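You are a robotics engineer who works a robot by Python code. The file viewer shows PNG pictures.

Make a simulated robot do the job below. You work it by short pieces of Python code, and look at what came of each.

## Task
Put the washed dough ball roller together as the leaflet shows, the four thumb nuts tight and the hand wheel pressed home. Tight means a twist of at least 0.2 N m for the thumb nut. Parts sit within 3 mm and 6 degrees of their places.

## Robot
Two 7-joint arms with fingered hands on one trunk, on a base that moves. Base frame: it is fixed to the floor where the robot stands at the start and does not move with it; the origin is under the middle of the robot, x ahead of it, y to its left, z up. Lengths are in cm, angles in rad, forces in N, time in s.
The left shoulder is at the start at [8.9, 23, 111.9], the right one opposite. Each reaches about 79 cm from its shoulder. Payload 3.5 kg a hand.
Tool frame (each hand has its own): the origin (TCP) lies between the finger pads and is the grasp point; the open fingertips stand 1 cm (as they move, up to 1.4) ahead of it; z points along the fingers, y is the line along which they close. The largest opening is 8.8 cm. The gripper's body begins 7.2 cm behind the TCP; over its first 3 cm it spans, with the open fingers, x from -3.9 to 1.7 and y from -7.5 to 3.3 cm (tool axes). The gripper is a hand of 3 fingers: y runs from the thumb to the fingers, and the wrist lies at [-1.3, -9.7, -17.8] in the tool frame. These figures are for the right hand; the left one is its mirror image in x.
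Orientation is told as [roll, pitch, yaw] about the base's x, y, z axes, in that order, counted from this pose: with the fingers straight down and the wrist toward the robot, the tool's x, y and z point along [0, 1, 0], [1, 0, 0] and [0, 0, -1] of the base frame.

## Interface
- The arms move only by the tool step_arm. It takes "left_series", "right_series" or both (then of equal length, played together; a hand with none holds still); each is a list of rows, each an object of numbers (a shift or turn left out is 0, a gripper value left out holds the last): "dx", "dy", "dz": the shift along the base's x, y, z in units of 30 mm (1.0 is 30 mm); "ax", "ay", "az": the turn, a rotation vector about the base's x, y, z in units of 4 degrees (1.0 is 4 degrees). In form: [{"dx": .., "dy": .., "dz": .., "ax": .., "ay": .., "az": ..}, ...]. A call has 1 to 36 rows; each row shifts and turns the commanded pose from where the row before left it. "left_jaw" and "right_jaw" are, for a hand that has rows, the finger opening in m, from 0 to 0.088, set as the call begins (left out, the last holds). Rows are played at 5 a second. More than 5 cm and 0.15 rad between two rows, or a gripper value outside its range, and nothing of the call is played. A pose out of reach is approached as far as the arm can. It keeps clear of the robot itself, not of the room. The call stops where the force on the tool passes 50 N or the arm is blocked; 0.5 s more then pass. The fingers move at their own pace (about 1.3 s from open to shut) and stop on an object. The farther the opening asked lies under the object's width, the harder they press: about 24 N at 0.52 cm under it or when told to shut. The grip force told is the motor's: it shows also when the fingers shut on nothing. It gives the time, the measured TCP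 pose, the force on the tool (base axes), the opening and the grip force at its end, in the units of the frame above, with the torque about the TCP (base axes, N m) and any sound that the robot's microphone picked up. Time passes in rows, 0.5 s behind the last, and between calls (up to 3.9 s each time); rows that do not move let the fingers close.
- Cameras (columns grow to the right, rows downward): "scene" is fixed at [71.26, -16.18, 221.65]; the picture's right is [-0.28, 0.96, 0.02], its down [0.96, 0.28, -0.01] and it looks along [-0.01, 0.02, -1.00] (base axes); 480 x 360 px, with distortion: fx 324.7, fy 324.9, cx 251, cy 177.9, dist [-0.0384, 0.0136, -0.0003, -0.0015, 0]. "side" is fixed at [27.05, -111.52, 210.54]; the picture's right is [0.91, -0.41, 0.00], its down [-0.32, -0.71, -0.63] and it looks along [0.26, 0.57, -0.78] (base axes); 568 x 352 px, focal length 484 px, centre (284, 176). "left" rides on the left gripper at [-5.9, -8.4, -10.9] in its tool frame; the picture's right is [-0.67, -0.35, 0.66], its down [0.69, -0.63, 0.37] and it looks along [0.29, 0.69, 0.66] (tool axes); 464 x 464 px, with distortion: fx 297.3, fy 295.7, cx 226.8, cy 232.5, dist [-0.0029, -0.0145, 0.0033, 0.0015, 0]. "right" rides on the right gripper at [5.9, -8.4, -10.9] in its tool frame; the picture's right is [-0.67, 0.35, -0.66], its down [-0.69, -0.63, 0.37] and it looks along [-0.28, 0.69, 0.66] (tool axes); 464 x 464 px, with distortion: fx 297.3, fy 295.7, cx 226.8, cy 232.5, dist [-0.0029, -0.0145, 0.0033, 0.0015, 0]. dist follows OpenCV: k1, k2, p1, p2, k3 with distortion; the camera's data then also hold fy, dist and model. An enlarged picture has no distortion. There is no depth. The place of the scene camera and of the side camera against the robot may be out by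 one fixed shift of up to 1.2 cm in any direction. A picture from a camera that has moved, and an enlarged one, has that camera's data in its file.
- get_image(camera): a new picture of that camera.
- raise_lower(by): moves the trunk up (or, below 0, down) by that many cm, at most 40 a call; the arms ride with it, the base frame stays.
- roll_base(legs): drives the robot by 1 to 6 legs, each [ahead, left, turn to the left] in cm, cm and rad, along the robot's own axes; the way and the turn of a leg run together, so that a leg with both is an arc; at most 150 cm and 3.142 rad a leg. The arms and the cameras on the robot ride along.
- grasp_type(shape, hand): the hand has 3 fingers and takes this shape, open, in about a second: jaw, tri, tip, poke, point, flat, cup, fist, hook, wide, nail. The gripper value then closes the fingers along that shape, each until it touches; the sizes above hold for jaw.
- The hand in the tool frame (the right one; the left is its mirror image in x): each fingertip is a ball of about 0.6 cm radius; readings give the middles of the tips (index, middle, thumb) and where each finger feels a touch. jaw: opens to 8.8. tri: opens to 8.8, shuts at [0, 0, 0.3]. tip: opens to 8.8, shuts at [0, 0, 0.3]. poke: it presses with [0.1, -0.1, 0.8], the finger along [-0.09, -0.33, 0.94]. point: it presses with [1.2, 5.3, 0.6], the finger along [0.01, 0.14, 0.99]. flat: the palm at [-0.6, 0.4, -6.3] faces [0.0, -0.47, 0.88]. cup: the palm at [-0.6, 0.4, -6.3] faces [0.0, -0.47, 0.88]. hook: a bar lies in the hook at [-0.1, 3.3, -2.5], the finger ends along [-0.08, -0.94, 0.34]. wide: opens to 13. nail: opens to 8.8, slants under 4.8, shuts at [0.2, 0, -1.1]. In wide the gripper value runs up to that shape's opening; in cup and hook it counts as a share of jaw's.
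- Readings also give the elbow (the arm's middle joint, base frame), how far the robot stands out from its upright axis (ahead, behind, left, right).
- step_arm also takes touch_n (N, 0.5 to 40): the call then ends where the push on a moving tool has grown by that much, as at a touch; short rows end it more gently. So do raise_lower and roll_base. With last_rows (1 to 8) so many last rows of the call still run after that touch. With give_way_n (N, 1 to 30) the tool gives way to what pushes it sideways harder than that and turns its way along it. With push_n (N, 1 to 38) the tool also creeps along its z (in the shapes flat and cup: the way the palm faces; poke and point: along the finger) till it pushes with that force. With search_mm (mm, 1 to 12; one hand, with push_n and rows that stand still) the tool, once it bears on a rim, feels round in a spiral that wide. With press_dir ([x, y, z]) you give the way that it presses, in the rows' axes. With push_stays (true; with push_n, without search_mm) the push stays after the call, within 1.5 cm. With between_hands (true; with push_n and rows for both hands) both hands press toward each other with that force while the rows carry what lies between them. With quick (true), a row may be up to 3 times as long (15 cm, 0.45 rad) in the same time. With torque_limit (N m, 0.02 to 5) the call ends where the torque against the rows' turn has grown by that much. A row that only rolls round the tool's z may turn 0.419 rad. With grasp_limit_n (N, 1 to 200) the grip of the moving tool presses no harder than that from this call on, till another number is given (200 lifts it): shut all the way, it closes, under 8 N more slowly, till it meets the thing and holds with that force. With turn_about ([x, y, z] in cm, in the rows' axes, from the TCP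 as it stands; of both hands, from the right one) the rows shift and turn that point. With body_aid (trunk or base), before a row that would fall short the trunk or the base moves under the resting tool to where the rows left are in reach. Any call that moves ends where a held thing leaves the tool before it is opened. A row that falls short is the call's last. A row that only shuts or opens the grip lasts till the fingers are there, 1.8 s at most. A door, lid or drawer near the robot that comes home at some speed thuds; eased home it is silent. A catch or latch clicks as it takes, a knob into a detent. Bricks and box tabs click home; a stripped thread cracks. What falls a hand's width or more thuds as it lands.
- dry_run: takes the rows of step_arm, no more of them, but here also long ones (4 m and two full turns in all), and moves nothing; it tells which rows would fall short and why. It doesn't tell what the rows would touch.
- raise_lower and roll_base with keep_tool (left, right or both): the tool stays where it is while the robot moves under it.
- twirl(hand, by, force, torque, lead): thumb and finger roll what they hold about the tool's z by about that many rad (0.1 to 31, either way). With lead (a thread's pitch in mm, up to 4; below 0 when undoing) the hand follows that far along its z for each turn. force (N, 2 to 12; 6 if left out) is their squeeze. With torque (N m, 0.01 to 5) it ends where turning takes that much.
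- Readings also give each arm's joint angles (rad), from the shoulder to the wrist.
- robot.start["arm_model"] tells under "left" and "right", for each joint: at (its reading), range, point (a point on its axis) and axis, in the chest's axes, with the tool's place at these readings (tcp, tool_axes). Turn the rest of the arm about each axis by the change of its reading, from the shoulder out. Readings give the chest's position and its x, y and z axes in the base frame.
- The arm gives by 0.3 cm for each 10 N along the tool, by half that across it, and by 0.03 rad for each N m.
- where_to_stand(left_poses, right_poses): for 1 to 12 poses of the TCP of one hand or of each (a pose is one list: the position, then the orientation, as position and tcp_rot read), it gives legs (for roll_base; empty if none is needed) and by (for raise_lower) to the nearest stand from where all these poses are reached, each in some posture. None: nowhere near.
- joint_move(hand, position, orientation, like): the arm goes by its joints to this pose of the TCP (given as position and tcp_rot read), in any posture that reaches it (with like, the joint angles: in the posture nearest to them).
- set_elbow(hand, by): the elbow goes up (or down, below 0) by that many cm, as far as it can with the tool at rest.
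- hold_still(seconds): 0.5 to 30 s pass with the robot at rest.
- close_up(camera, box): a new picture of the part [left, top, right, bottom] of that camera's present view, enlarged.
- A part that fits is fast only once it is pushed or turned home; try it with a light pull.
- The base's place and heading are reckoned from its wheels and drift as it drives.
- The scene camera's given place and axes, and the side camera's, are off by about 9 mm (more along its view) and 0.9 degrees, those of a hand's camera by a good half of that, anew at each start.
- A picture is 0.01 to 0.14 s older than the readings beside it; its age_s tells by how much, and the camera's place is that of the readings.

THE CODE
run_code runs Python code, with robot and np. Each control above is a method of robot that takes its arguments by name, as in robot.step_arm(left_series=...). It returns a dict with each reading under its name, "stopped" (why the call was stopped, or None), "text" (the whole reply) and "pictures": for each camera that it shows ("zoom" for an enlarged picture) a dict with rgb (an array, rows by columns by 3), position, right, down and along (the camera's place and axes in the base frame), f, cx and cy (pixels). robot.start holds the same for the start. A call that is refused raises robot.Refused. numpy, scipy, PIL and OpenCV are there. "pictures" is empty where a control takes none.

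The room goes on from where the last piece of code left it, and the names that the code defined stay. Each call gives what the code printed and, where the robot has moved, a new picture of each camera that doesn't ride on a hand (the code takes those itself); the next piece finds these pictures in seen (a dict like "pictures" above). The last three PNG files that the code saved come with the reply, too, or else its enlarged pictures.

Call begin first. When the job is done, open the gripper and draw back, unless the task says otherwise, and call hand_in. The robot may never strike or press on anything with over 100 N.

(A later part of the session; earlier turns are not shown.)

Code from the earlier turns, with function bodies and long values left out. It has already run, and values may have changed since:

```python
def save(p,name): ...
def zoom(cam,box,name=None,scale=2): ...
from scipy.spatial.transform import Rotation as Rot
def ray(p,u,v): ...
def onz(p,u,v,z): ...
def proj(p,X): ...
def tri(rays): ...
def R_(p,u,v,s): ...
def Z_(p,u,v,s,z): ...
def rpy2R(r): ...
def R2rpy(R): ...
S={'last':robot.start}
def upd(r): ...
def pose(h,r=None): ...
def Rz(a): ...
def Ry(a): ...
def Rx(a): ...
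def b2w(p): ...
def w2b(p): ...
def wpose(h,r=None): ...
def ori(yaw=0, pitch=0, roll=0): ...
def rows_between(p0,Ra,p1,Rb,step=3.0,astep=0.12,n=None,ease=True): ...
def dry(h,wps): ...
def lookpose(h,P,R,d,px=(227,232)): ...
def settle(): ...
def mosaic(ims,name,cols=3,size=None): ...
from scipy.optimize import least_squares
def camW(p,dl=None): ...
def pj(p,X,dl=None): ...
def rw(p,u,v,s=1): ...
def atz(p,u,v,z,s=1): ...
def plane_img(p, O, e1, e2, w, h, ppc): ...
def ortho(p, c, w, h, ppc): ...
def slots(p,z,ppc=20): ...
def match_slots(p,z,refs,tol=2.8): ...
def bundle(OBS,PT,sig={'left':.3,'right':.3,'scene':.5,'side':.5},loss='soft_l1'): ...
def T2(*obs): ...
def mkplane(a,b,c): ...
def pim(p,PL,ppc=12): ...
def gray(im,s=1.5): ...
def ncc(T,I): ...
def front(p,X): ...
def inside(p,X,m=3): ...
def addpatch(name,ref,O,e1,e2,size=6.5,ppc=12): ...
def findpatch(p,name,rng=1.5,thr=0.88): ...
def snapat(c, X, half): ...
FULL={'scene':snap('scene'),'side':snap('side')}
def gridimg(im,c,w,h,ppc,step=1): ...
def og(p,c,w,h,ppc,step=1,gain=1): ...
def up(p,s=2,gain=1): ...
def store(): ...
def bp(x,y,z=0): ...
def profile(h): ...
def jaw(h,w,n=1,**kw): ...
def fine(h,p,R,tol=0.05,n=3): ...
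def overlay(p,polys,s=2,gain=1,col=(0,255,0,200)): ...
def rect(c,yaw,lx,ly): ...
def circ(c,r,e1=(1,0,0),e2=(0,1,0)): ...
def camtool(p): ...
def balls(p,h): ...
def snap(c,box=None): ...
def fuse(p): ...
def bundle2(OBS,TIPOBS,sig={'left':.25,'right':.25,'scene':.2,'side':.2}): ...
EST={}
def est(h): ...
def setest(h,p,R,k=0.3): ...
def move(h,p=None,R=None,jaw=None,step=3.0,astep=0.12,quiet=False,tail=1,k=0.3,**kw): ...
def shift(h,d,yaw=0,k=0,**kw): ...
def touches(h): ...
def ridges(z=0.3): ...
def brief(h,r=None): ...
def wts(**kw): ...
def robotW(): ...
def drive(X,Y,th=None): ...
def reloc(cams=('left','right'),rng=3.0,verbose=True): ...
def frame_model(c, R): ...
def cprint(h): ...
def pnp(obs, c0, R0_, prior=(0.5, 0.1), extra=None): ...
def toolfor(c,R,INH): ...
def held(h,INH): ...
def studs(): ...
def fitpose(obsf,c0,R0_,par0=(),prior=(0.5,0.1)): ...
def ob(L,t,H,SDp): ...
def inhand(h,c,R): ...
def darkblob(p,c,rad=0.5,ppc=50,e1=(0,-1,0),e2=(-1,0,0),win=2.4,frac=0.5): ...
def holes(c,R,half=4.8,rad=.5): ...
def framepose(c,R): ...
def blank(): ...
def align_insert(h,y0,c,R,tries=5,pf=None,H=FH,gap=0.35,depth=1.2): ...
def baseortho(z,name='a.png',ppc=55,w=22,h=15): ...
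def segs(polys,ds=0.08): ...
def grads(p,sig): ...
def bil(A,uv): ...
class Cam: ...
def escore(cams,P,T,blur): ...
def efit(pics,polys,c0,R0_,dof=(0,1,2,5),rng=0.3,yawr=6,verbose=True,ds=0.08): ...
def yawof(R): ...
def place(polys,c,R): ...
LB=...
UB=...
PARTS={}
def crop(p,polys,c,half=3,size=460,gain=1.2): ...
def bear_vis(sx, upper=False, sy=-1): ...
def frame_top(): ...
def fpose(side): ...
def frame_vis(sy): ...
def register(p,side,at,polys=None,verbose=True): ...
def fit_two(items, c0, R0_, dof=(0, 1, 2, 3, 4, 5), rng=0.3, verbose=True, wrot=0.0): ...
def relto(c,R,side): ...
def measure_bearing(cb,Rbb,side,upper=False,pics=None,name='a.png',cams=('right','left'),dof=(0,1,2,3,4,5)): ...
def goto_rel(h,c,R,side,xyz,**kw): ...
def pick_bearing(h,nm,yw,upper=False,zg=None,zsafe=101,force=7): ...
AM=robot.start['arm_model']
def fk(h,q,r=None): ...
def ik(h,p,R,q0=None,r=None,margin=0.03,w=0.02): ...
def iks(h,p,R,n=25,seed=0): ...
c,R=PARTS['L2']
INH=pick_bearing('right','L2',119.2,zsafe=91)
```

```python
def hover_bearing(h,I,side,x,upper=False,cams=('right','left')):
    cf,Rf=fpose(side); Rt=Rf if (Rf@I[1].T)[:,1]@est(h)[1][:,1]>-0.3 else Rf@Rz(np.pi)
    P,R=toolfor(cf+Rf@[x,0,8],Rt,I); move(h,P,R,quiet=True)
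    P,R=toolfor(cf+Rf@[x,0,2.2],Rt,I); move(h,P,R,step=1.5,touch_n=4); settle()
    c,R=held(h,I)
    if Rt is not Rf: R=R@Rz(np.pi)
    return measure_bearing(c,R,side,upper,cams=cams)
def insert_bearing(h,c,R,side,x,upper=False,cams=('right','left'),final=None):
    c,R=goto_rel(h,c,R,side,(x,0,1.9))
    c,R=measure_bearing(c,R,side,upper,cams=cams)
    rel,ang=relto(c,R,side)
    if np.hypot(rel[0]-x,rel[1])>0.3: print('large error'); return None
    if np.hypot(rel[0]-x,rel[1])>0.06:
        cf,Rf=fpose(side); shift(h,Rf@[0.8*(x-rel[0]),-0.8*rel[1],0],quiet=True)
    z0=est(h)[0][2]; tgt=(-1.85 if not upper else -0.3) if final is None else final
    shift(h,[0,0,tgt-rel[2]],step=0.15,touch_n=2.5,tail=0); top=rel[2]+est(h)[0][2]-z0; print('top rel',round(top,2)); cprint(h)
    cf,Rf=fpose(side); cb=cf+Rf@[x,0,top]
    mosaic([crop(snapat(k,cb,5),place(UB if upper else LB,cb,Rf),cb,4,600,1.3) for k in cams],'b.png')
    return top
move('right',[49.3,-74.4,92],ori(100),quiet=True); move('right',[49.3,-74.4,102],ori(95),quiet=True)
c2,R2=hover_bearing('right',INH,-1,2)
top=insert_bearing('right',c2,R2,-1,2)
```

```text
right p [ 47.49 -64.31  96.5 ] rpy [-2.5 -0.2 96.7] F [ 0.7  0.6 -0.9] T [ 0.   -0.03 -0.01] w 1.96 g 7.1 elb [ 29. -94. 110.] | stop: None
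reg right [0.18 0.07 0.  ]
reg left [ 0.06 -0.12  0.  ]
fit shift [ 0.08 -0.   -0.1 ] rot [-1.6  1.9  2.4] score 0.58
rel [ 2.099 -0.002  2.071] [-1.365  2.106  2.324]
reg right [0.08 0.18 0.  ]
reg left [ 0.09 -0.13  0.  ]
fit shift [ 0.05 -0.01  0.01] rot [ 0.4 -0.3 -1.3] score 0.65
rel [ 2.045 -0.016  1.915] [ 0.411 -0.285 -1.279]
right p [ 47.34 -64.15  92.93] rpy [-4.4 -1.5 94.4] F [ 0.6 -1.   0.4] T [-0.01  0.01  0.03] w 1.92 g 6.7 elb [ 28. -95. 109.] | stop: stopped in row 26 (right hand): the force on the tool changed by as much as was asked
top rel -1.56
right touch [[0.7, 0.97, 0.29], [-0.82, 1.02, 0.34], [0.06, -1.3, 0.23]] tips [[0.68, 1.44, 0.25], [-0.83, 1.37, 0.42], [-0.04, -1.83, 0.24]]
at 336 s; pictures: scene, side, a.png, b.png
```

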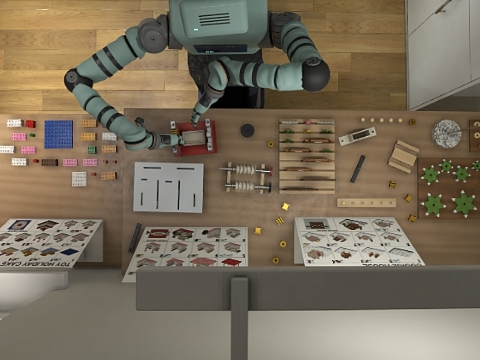

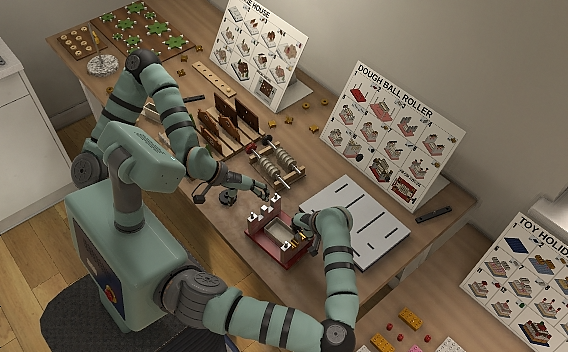

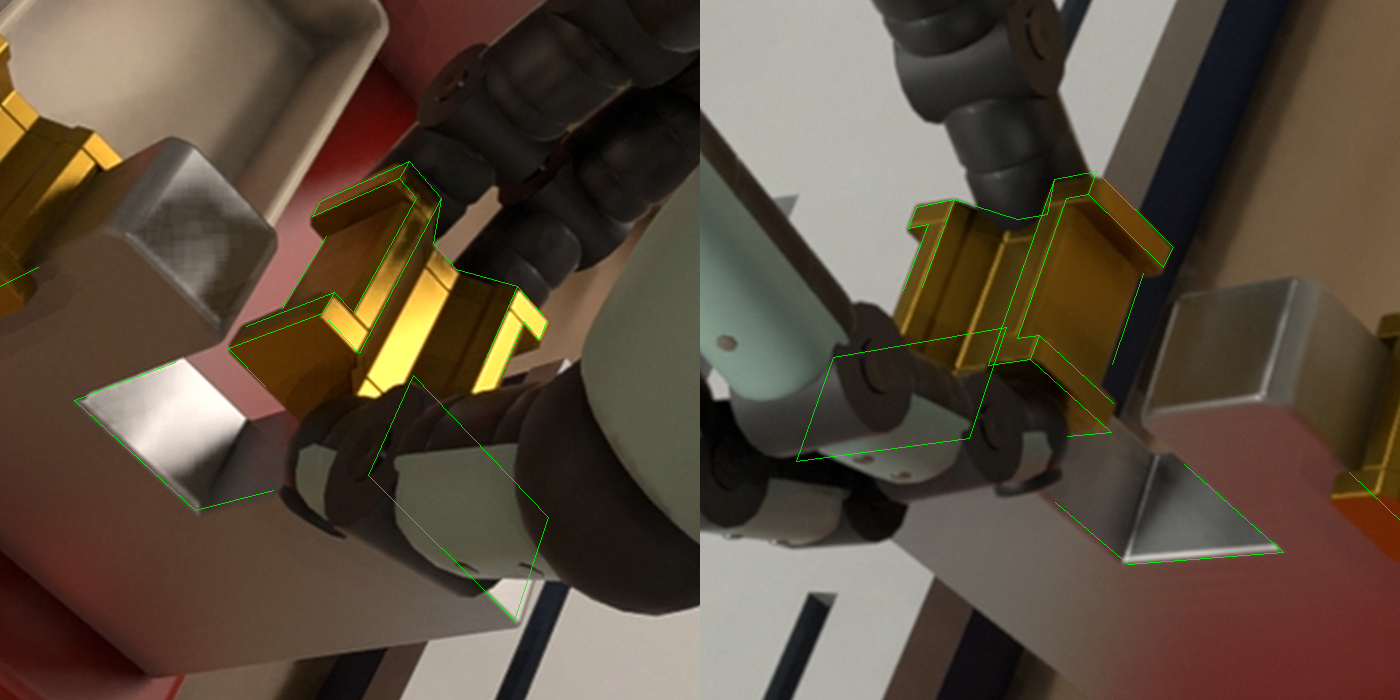

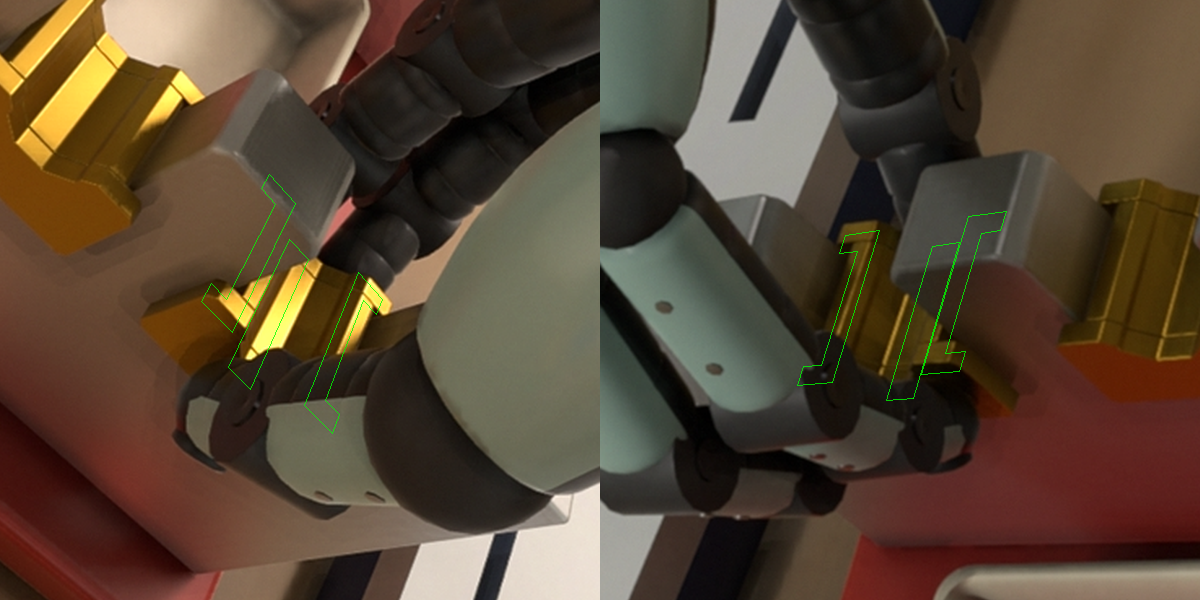

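```python
jaw('right',3.4); shift('right',[0,0,11],step=1,touch_n=4)
move('right',[40,-80,112],ori(40),quiet=True)
move('left',[42,-35,112],ori(0),quiet=True)
for nm,px in dict(N1=(270,144),N2=(282,243),N3=(275,260),N4=(411,122)).items():
    c=atz(FULL['scene'],*px,87.1); a=snapat('scene',c,3); b=snapat('side',c,3)
    NUT=[circ([0,0,0],1.22),circ([0,0,0],0.45)]
    c,R=efit([a],NUT,c,np.eye(3),dof=(0,1),rng=0.6,verbose=False); print(nm,end=' '); PARTS[nm]=efit([a,b],NUT,c,R,dof=(0,1,2),rng=.1)
for nm,h,yw in [('L3','left',35.9),('U1','left',-21.5),('U2','left',-3.2),('N2','left',0),('N3','left',0),('N3','right',0),('U3','left',-42.8),('U4','left',64.9),('L4','left',77.1),('L4','left',-102.9)]:
    c=PARTS[nm][0]; print(nm,h,wts(**{h:[([c[0],c[1],87.1],ori(yw)),([c[0],c[1],100],ori(yw))]}).replace('\n',' '))
print(wts(right=[([86.5,-82.5,87.1],ori(-20))]))
print(robotW())
up(snapat('side',[25,-45,86],25),2).save('a.png'); up(snapat('side',[70,-15,90],14),2).save('b.png')
```

```text
right p [ 47.27 -64.16 103.91] rpy [-4.5 -1.5 94.4] F [0.3 0.8 0. ] T [ 0.03 -0.02  0.  ] w 3.41 g 0.0 elb [ 28. -94. 114.] | stop: None
N1 efit [ 46.97 -26.22  87.51] yaw 0.0 shift [ 0.07 -0.05  0.41] rot [0. 0. 0.] score 0.88
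N2 efit [ 88.09 -20.93  87.34] yaw 0.0 shift [-0.04 -0.03  0.24] rot [0. 0. 0.] score 0.73
N3 efit [ 94.8  -23.91  87.2 ] yaw 0.0 shift [-0.02 -0.02  0.1 ] rot [0. 0. 0.] score 0.67
N4 efit [36.98 33.75 87.4 ] yaw 0.0 shift [ 0.08 -0.17  0.3 ] rot [0. 0. 0.] score 0.55
L3 left legs: [[15.0, 0.0, 0.0]] by: 0.0
U1 left legs: [[7.5, 7.5, 0.0]] by: 0.0
U2 left legs: [[22.5, 0.0, 0.0]] by: 0.0
N2 left legs: [[22.5, 0.0, 0.0]] by: 0.0
N3 left legs: [[22.5, 0.0, 0.0], [0.0, 0.0, -0.262]] by: 0.0
N3 right legs: [[22.5, 30.0, 0.0], [0.0, 0.0, 0.262]] by: 0.0
U3 left legs: [[22.5, 30.0, 0.0]] by: 0.0
U4 left legs: [[22.5, 30.0, 0.0]] by: 0.0
L4 left legs: [[15.0, 7.5, 0.0]] by: 0.0
L4 left legs: [[22.5, 30.0, 0.0]] by: 0.0
legs: [[22.5, 0.0, 0.0]]
by: 0.0
(np.float64(1.5076211509219033), np.float64(-45.737598271649105), np.float64(0.022720389845685807))
at 346 s; pictures: scene, side, a.png, b.png
```

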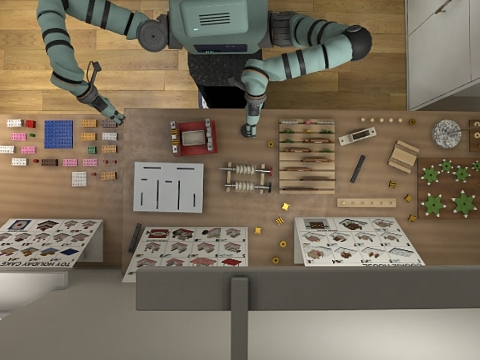

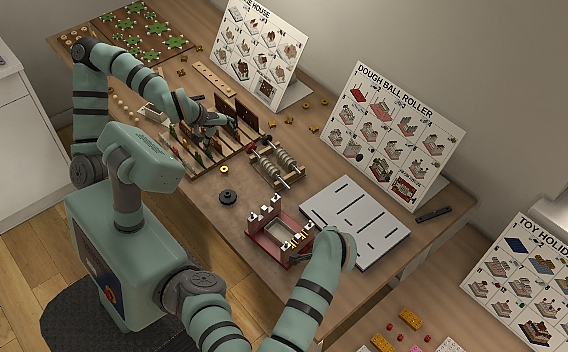

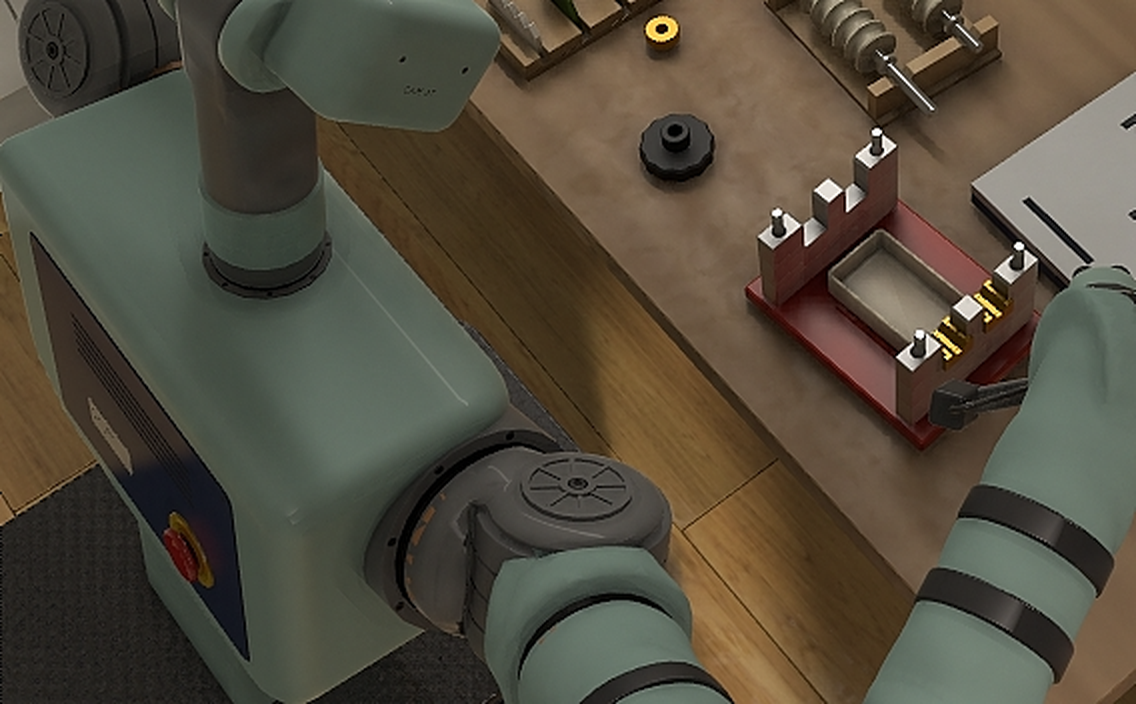

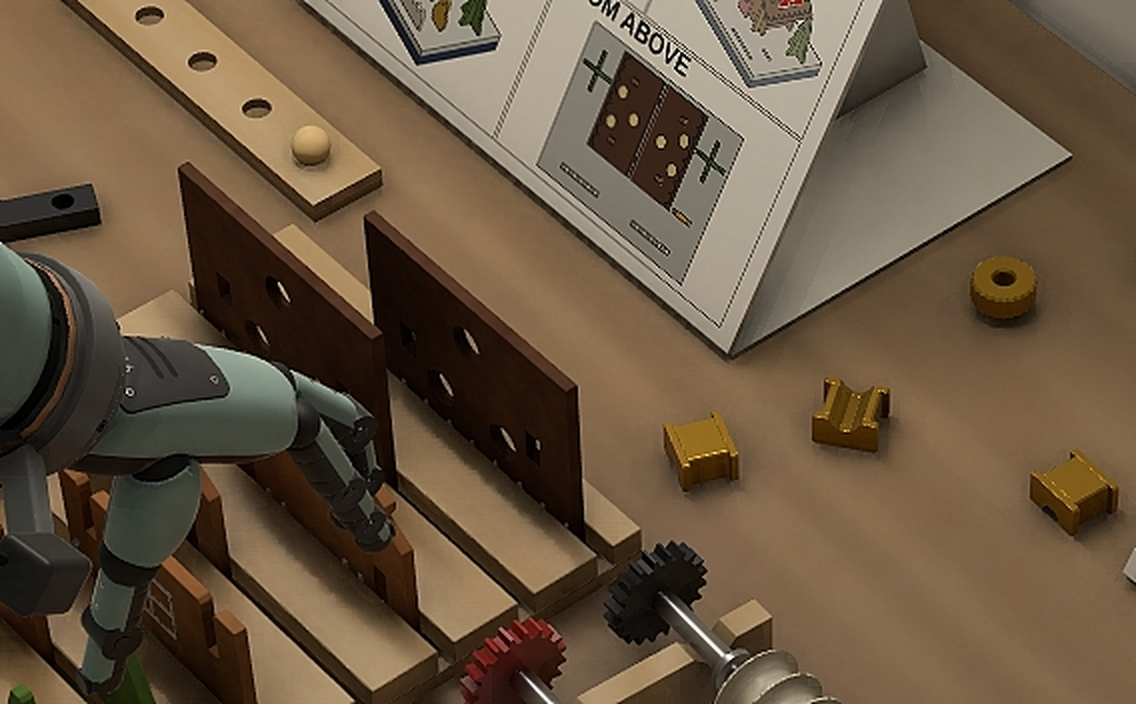

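```python
def trunk(by):
    r=upd(robot.raise_lower(by=by,keep_tool='both')); EST.clear(); settle(); r=S['last']
    print(r['stopped'],'travel',r['trunk travel left (down, up)'],'chest',np.round(b2w(r['chest position']),1),'pitch',round(np.degrees(np.arcsin(-r['chest axes'][0][2])),1),'shoulder L',np.round(b2w(fk('left',r['left_joint angles'])[2][1]),1),r['stands out'])
    brief('left');brief('right')
trunk(-8)
a=snapat('scene',[20,-45,80],32); b=snapat('side',[10,-50,60],50)
up(a,2,1.5).save('a.png'); up(b,2,1.5).save('b.png')
```

```text
None travel [-11.6, 33.8] chest [  8.1 -45.7 102.8] pitch 17.4 shoulder L [ 12.7 -22.7 105.2] [46.9, 26.5, 45.7, 59.0]
left p [ 42.08 -35.12 111.99] rpy [ 0.2  0.1 -0.6] F [-0.1  0.  -0.3] T [-0.02  0.02  0.02] w 8.35 g 0.2 elb [ 24.  -6. 127.] | stop: None
right p [ 39.83 -80.07 112.07] rpy [-0.2 -0.1 40. ] F [-0.3  0.3 -0.1] T [ 0.   -0.02  0.02] w 3.42 g 0.0 elb [ 12. -97. 113.] | stop: None
at 349 s; pictures: scene, side, a.png, b.png
```

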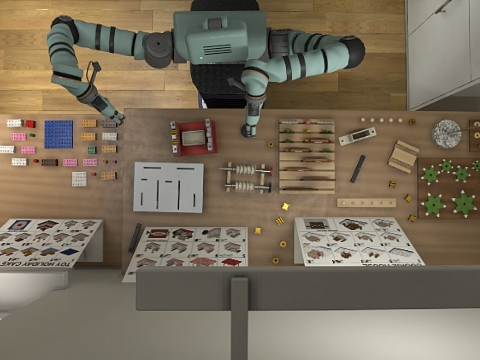

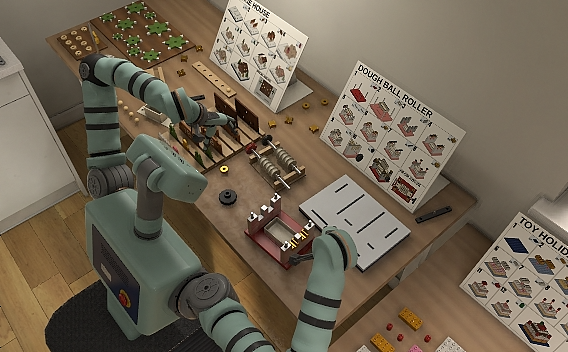

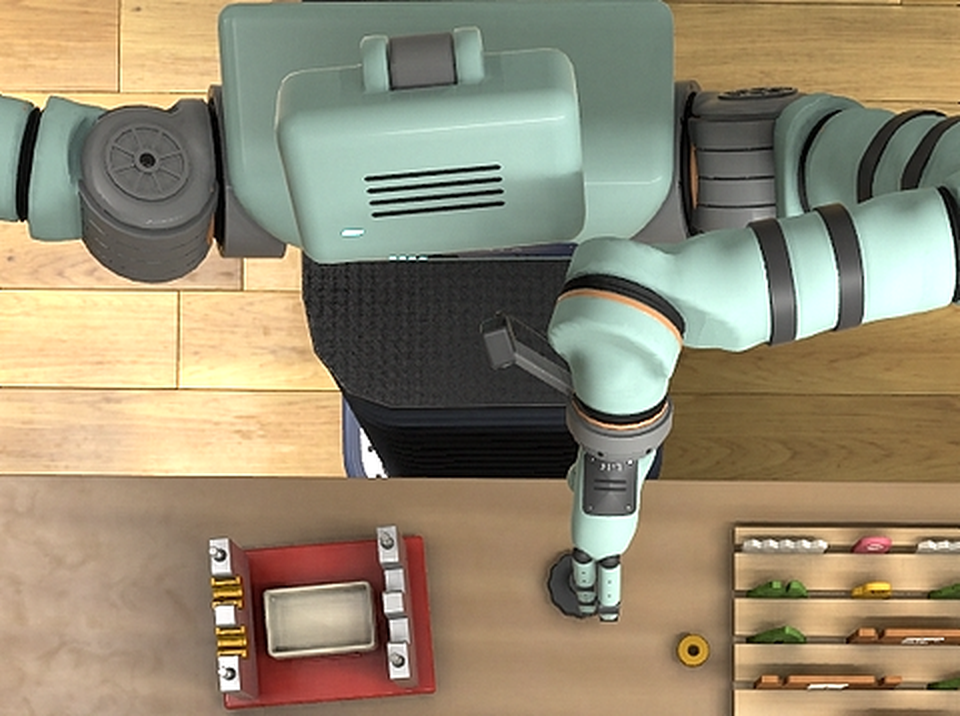

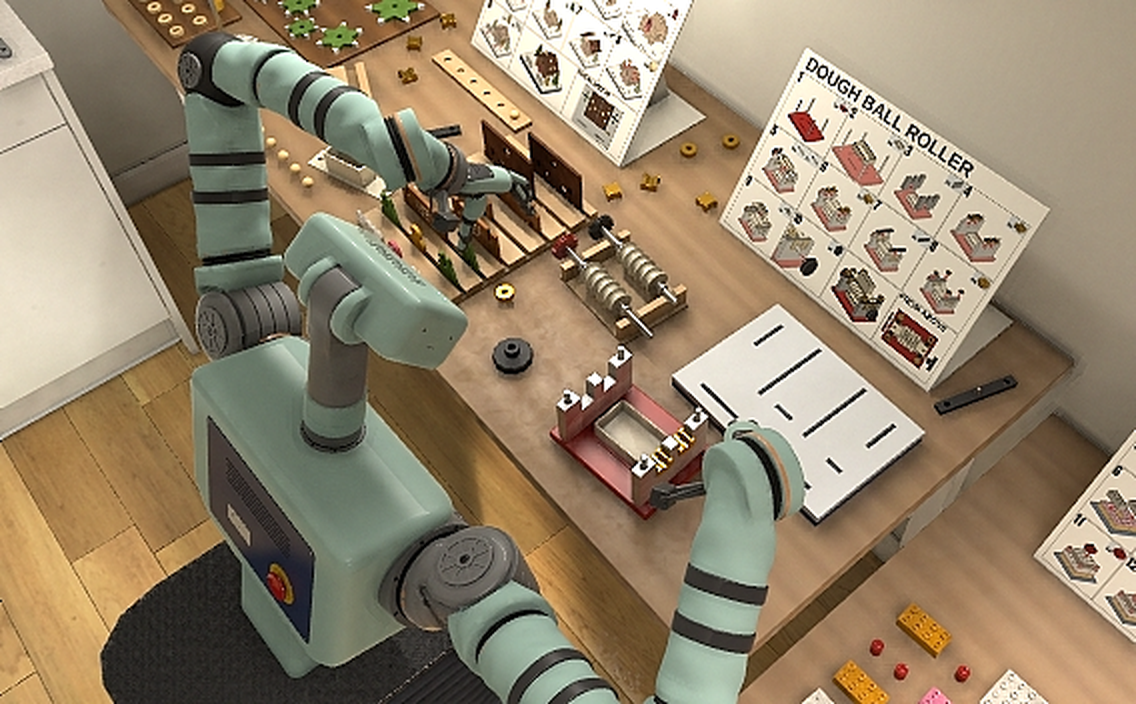

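```python
def park(lz=114,rz=114):
    x,y,_=robotW()
    for h,dy,yw,z in[('left',20,0,lz),('right',-30,10,rz)]:
        p,R=est(h)
        if p[2]<z-8: move(h,[p[0],p[1],z-6],None,quiet=True)
        move(h,[x+38,y+dy,z],ori(yw),quiet=True)
park(); drive(9.5,-45.5); reloc()
upd(robot.grasp_type(shape='tri',hand='left')); jaw('left',3.9)
c=PARTS['L3'][0]
print(dry('left',[([70,-30,108],ori(20)),([c[0],c[1],101],ori(35.9)),([c[0],c[1],87.1],ori(35.9))]).split('\n')[0])
move('left',[70,-30,108],ori(20),quiet=True); move('left',[c[0],c[1],101],ori(35.9)); 
up(snapat('side',[76,-22,98],14),2).save('b.png'); up(snapat('scene',[76,-22,98],14),2).save('a.png')
```

```text
robot [  9.917 -45.515   0.015]
reloc [0.041 0.08  0.001] [('l', 'A01'), ('l', 'A02'), ('l', 'A12'), ('r', 'A02'), ('r', 'A11'), ('r', 'A12'), ('r', 'A20'), ('r', 'A21'), ('r', 'A22'), ('r', 'A30'), ('r', 'A31'), ('r', 'A32'), ('r', 'P0'), ('r', 'P1'), ('r', 'P2'), ('r', 'P3'), ('r', 'P4')] rms 0.32 robot [  9.956 -45.486   0.016]
every row is in reach
left p [ 78.6  -22.18 100.92] rpy [ 0.   0.1 35.9] F [-0.4 -1.4  0.5] T [0.01 0.01 0.  ] w 3.89 g 0.0 elb [ 46. -10. 116.] | stop: None
at 361 s; pictures: scene, side, b.png, a.png
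```

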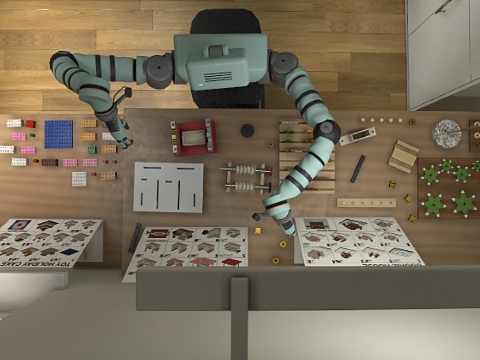

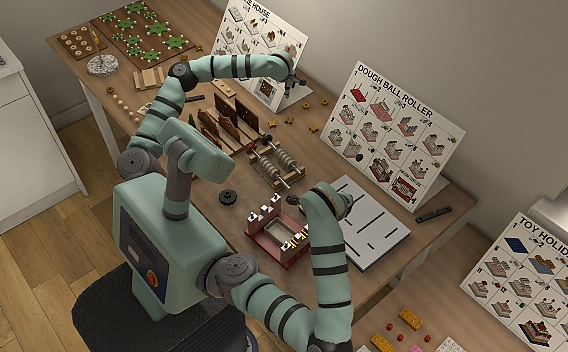

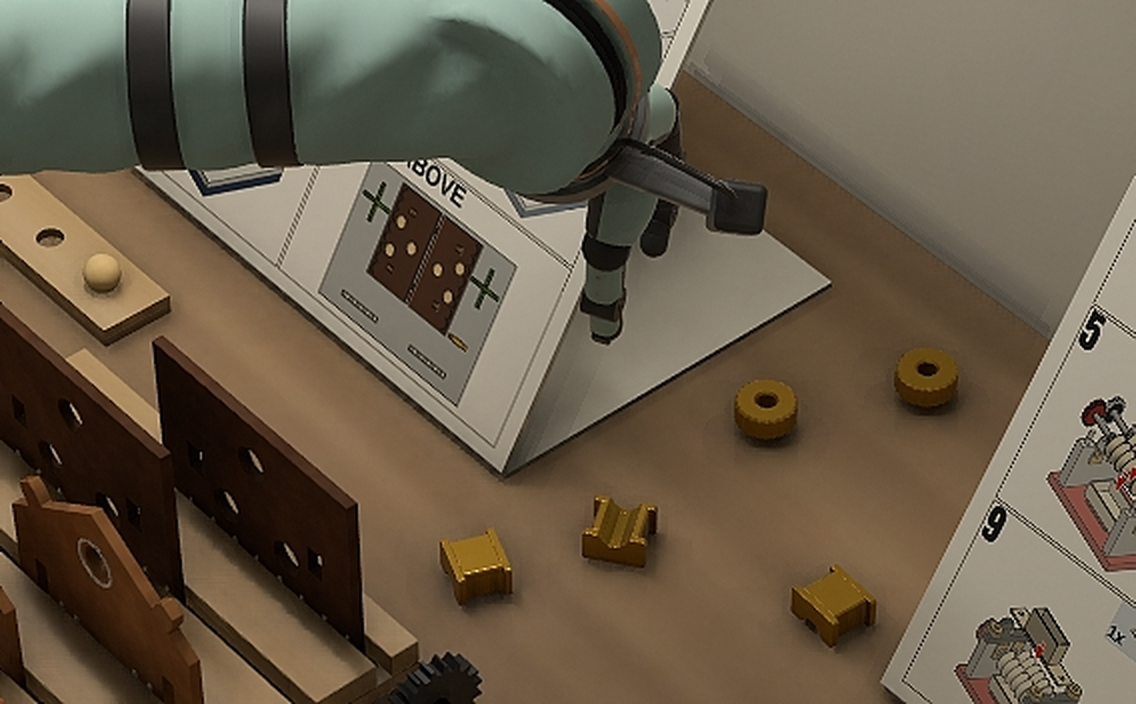

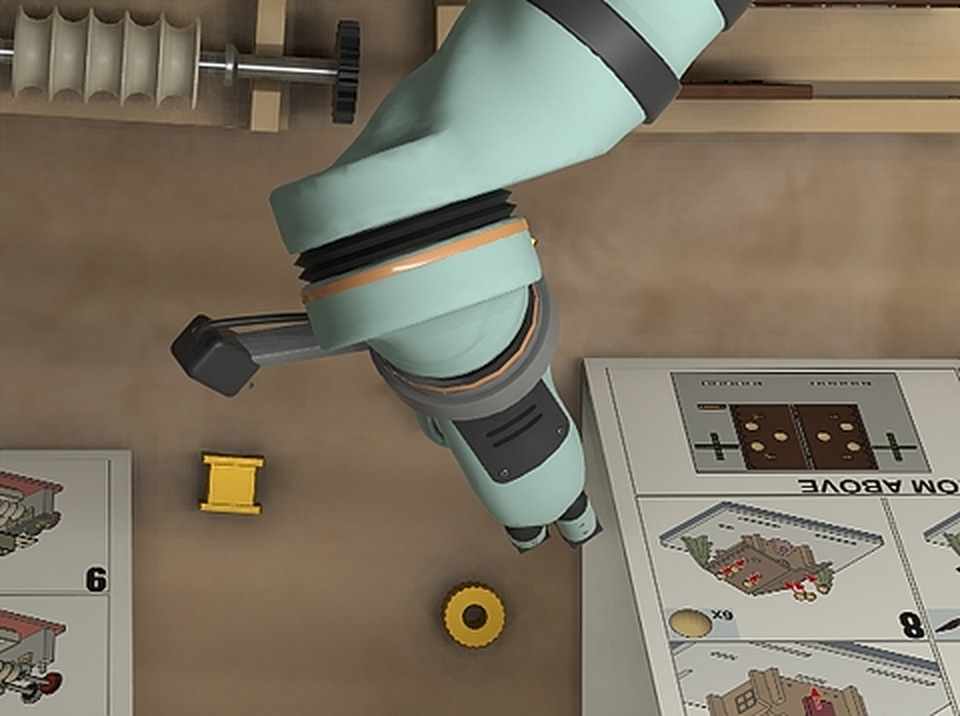

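```python
INH=pick_bearing('left','L3',35.9,zsafe=100)
if INH is not None:
    shift('left',[0,0,16],quiet=True); move('left',[60,-32,110],ori(-20),quiet=True); move('left',[52,-32,112],ori(-84.9))
    drive(1.5,-46); trunk(6); reloc(('right',))
    Ro=ori(45,-10); q=lookpose('right',bp(0,6.8,8),Ro,29,(130,190)); print(q,dry('right',[(q,Ro)]).split('\n')[0])
```

```text
fit shift [-0.04 -0.04  0.  ] rot [0.  0.  1.9] score 0.57
left p [ 78.64 -22.34  86.92] rpy [ 0.1 -0.1 35.8] F [ 0.7 -0.2  0.7] T [-0.01 -0.02  0.03] w 3.53 g 0.0 elb [ 48.  -9. 110.] | stop: stopped in row 10 (left hand): the force on the tool changed by as much as was asked
left touch [[-0.77, 1.01, 0.44], [0.67, 1.06, 0.28], [-0.02, -1.37, 0.37]] tips [[-0.68, 1.34, 0.38], [0.73, 1.49, 0.26], [-0.01, -1.7, 0.26]]
left p [ 78.82 -22.26  90.02] rpy [ 0.1 -0.1 35.8] F [-0.4 -0.4 -0.2] T [0.07 0.01 0.  ] w 1.83 g 7.1 elb [ 48.  -9. 111.] | stop: None
fit shift [0.06 0.13 0.  ] rot [-2.1 -0.5 -3.9] score 0.68
in hand [ 0.07 -0.02 -0.32]
left p [ 52.04 -31.86 112.14] rpy [  0.1   0.1 -84.7] F [-0.8  1.6 -1.4] T [-0.04 -0.02  0.02] w 2.01 g 6.8 elb [ 40.  -1. 115.] | stop: None
robot [  1.453 -45.973   0.021]
None travel [-17.7, 27.7] chest [  4.9 -46.  109.6] pitch 11.9 shoulder L [ 10.4 -22.4 110.6] [48.4, 26.5, 51.8, 59.2]
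left p [ 43.7  -32.46 112.  ] rpy [ -0.1   0.1 -84.7] F [ 0.1 -0.2 -0.4] T [-0.01 -0.01  0.02] w 2.01 g 7.4 elb [ 29.  -0. 119.] | stop: None
right p [ 39.17 -76.06 113.74] rpy [ 0.  -0.1 10.1] F [-0.2  0.  -0.3] T [ 0.    0.   -0.01] w 3.42 g 0.0 elb [ 10. -97. 121.] | stop: None
reloc [0.128 0.107 0.001] [('r', 'A02'), ('r', 'A11'), ('r', 'A12'), ('r', 'A20'), ('r', 'A21'), ('r', 'A22'), ('r', 'A30'), ('r', 'A31'), ('r', 'A32'), ('r', 'P1'), ('r', 'P2'), ('r', 'P3')] rms 0.28 robot [  1.601 -45.825   0.021]
[ 40.611 -64.186 104.92 ] every row is in reach
at 386 s; pictures: scene, side, c.png
```

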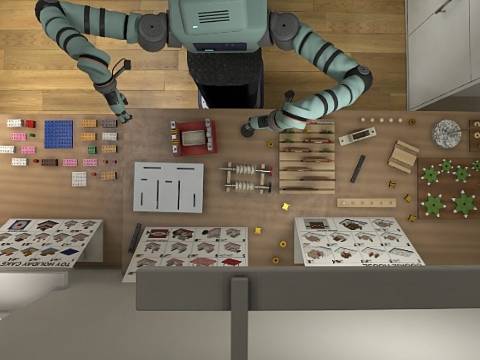

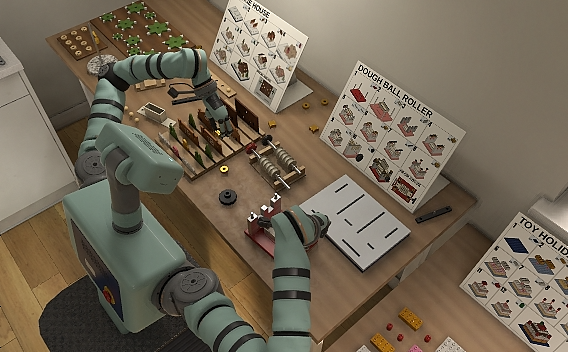

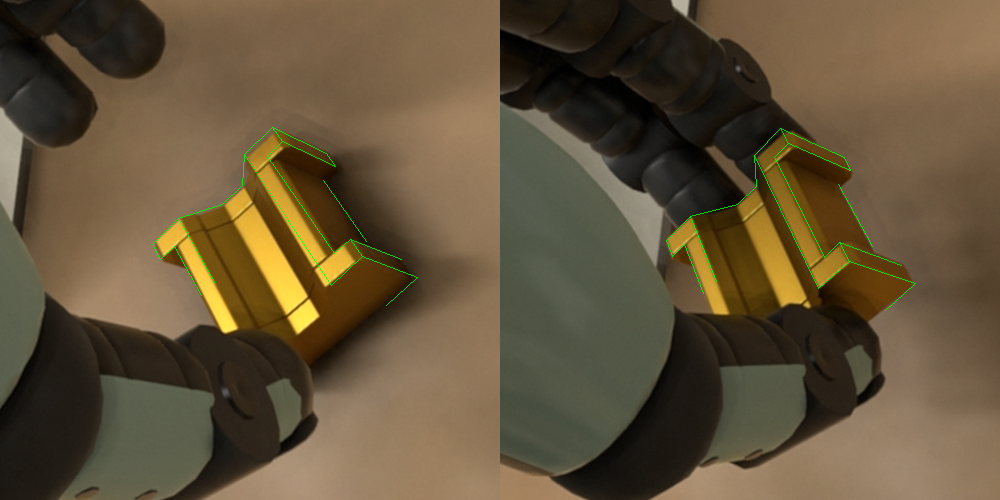

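```python
def observe(h,target,R,d,px):
    q=lookpose(h,target,R,d,px); t=dry(h,[(q,R)]).split('\n')[0]
    if 'every row' not in t: print(q,t); return False
    move(h,q,R,quiet=True); return True
observe('right',bp(0,6.8,8),ori(45,-10),31,(130,190))
c2,R2=hover_bearing('left',INH,1,2)
top=insert_bearing('left',c2,R2,1,2)
```

```text
left p [ 46.02 -50.97  96.68] rpy [  1.9  -0.8 -82.4] F [-0.8  0.  -1. ] T [ 0.    0.01 -0.04] w 2.01 g 7.3 elb [ 39. -13. 111.] | stop: None
reg right [0.14 0.2  0.  ]
reg left [0.12 0.01 0.  ]
fit shift [-0.13 -0.05  0.02] rot [ 0.7 -1.6 -1.5] score 0.55
rel [ 1.822 -0.061  2.24 ] [ 0.613 -1.616 -1.529]
reg right [0.13 0.19 0.  ]
reg left [ 0.2  -0.01  0.  ]
fit shift [ 0.01 -0.02 -0.01] rot [-0.1  0.1 -0.2] score 0.55
rel [ 2.008 -0.016  1.89 ] [-0.074  0.146 -0.191]
left p [ 46.27 -50.79  92.98] rpy [  0.3  -1.5 -80.9] F [ 0.9 -0.7  0. ] T [ 0.02  0.01 -0.02] w 2.02 g 7.8 elb [ 39. -13. 108.] | stop: stopped in row 25 (left hand): the force on the tool changed by as much as was asked
top rel -1.41
left touch [[-0.77, 0.99, 0.34], [0.84, 1.08, 0.21], [-0.02, -1.28, 0.19]] tips [[-0.84, 1.42, 0.29], [0.78, 1.47, 0.21], [-0.01, -1.84, 0.19]]
at 400 s; pictures: scene, side, a.png, b.png
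```

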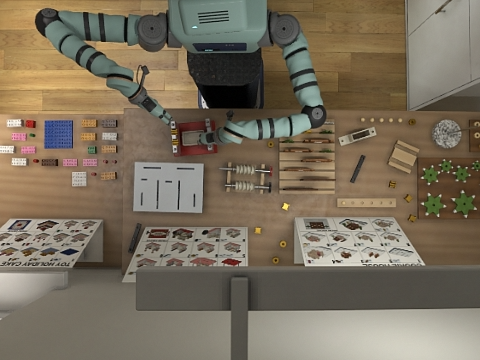

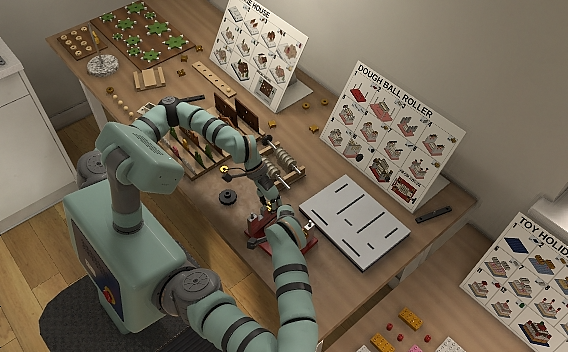

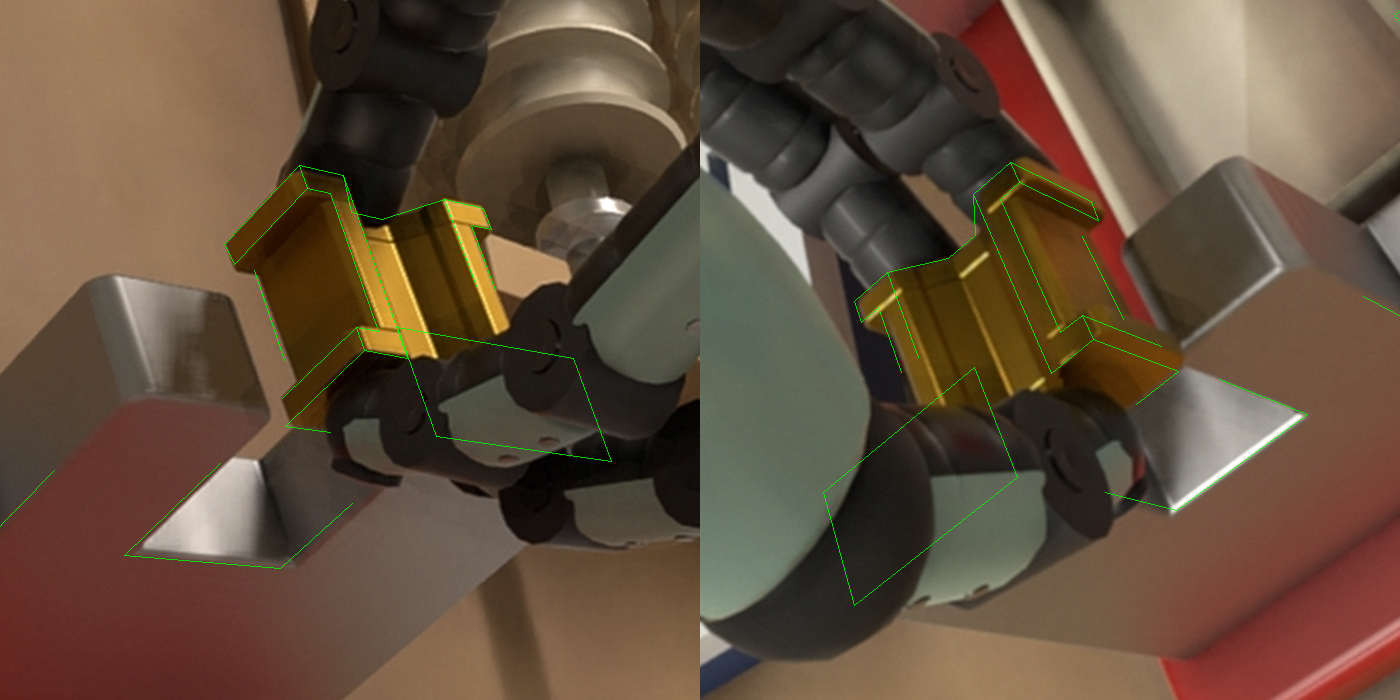

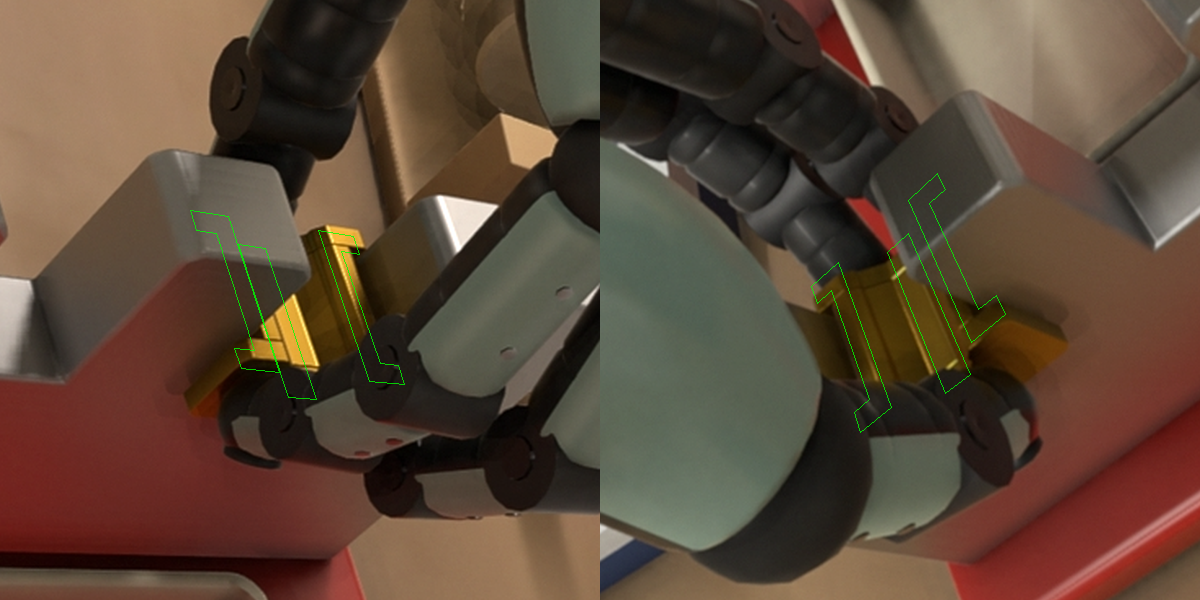

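```python
jaw('left',3.4); shift('left',[0,0,12],step=1,touch_n=4)
park(); drive(5,-12); reloc()
c=PARTS['L4'][0]
for yw in (77.1,-102.9): print(yw,dry('left',[([55,20,110],ori(yw/2)),([c[0],c[1],103],ori(yw)),([c[0],c[1],87.1],ori(yw))]).split('\n')[0])
brief('left')
```

```text
left p [ 46.18 -50.81 104.78] rpy [  0.3  -1.5 -80.9] F [0.3 0.  1. ] T [0.03 0.02 0.02] w 3.4 g 0.1 elb [ 39. -13. 116.] | stop: None
robot [  4.614 -12.32    0.026]
reloc [-0.269 -0.198  0.003] [('l', 'B00'), ('l', 'B10'), ('l', 'B11'), ('l', 'B12'), ('l', 'B20'), ('l', 'B21'), ('l', 'B22'), ('l', 'B31'), ('l', 'B32'), ('r', 'A00'), ('r', 'A01'), ('r', 'A02'), ('r', 'B32'), ('r', 'P1'), ('r', 'P4')] rms 0.44 robot [  4.35  -12.616   0.029]
77.1 every row is in reach
-102.9 left hand would fall short: row 4 (row 4: joint 5 at its end (1 is at the shoulder); short by 2.0 cm and 0.157 rad; another posture of the arm reaches the last pose; with body_aid the robot looks for a place from which the rows are in reach)
left p [ 42.62   7.51 114.04] rpy [ 0.1 -0.2  0.3] F [0.1 0.2 0.4] T [-0.   -0.01 -0.02] w 3.4 g 0.1 elb [ 23.  35. 126.] | stop: None
at 415 s; pictures: scene, side
```

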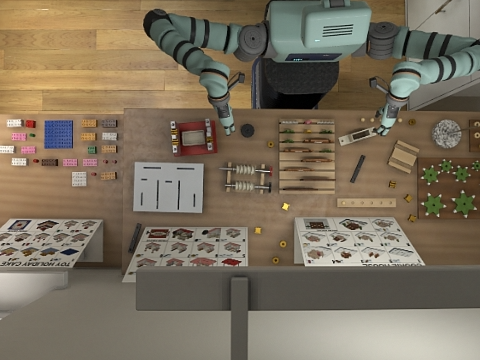

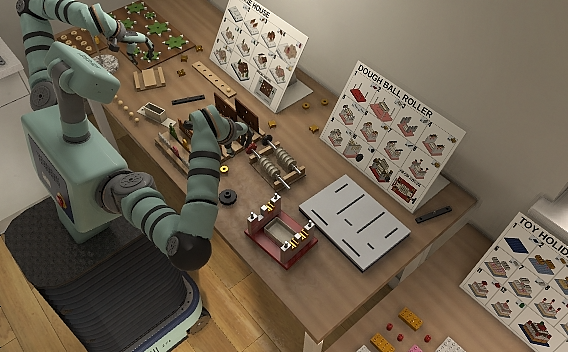

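```python
move('left',[55,20,110],ori(38),quiet=True)
INH=pick_bearing('left','L4',77.1,zsafe=101)
if INH is not None:
    shift('left',[0,0,14],quiet=True); move('left',[52,12,112],ori(0),quiet=True); move('left',[47,0,113],ori(-84.9))
    drive(1.5,-46); reloc(('right',))
    observe('right',bp(-1,6.8,8),ori(45,-10),31,(130,190))
    c2,R2=hover_bearing('left',INH,1,-2)
```

```text
fit shift [-0.28 -0.13  0.  ] rot [0.  0.  2.4] score 0.47
left p [63.06 24.95 87.  ] rpy [-0.1 -0.2 77.2] F [-0.2 -0.2  1. ] T [ 0.01 -0.04 -0.02] w 3.53 g 0.0 elb [ 36.  30. 115.] | stop: stopped in row 9 (left hand): the force on the tool changed by as much as was asked
left touch [[-0.69, 1.05, 0.3], [0.68, 1.07, 0.33], [0.05, -1.24, 0.21]] tips [[-0.75, 1.48, 0.28], [0.7, 1.52, 0.33], [0.0, -1.69, 0.23]]
left p [63.16 25.08 90.1 ] rpy [-0.1 -0.1 77.2] F [-0.3 -0.1 -2. ] T [0.03 0.01 0.01] w 1.96 g 7.2 elb [ 36.  30. 117.] | stop: None
fit shift [-0.05  0.14  0.  ] rot [-1.7  1.1 -0.2] score 0.49
in hand [ 0.077 -0.027 -0.32 ]
left p [ 47.05   0.11 112.98] rpy [  0.1   0.2 -85. ] F [-0.4  0.2 -0.3] T [-0.02  0.02  0.  ] w 1.97 g 7.3 elb [ 33.  32. 120.] | stop: None
robot [  1.67  -46.355   0.026]
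reloc [ 0.343  0.537 -0.001] [('r', 'A02'), ('r', 'A11'), ('r', 'A12'), ('r', 'A20'), ('r', 'A21'), ('r', 'A22'), ('r', 'A30'), ('r', 'A31'), ('r', 'A32'), ('r', 'P0'), ('r', 'P1'), ('r', 'P2'), ('r', 'P3')] rms 0.25 robot [  2.015 -45.776   0.025]
left p [ 42.4  -51.53  96.84] rpy [ -0.7  -2.1 -86.5] F [-0.1  0.  -0.7] T [ 0.01 -0.02 -0.01] w 1.89 g 7.4 elb [ 39. -13. 113.] | stop: None
reg right [0.39 0.36 0.  ]
reg left [-0.01  0.05  0.  ]
fit shift [ 0.12 -0.07 -0.3 ] rot [-2.   1.8 -1.6] score 0.63
rel [-1.657 -0.365  2.138] [-1.839  1.996 -1.719]
at 453 s; pictures: scene, side, c.png, a.png
```

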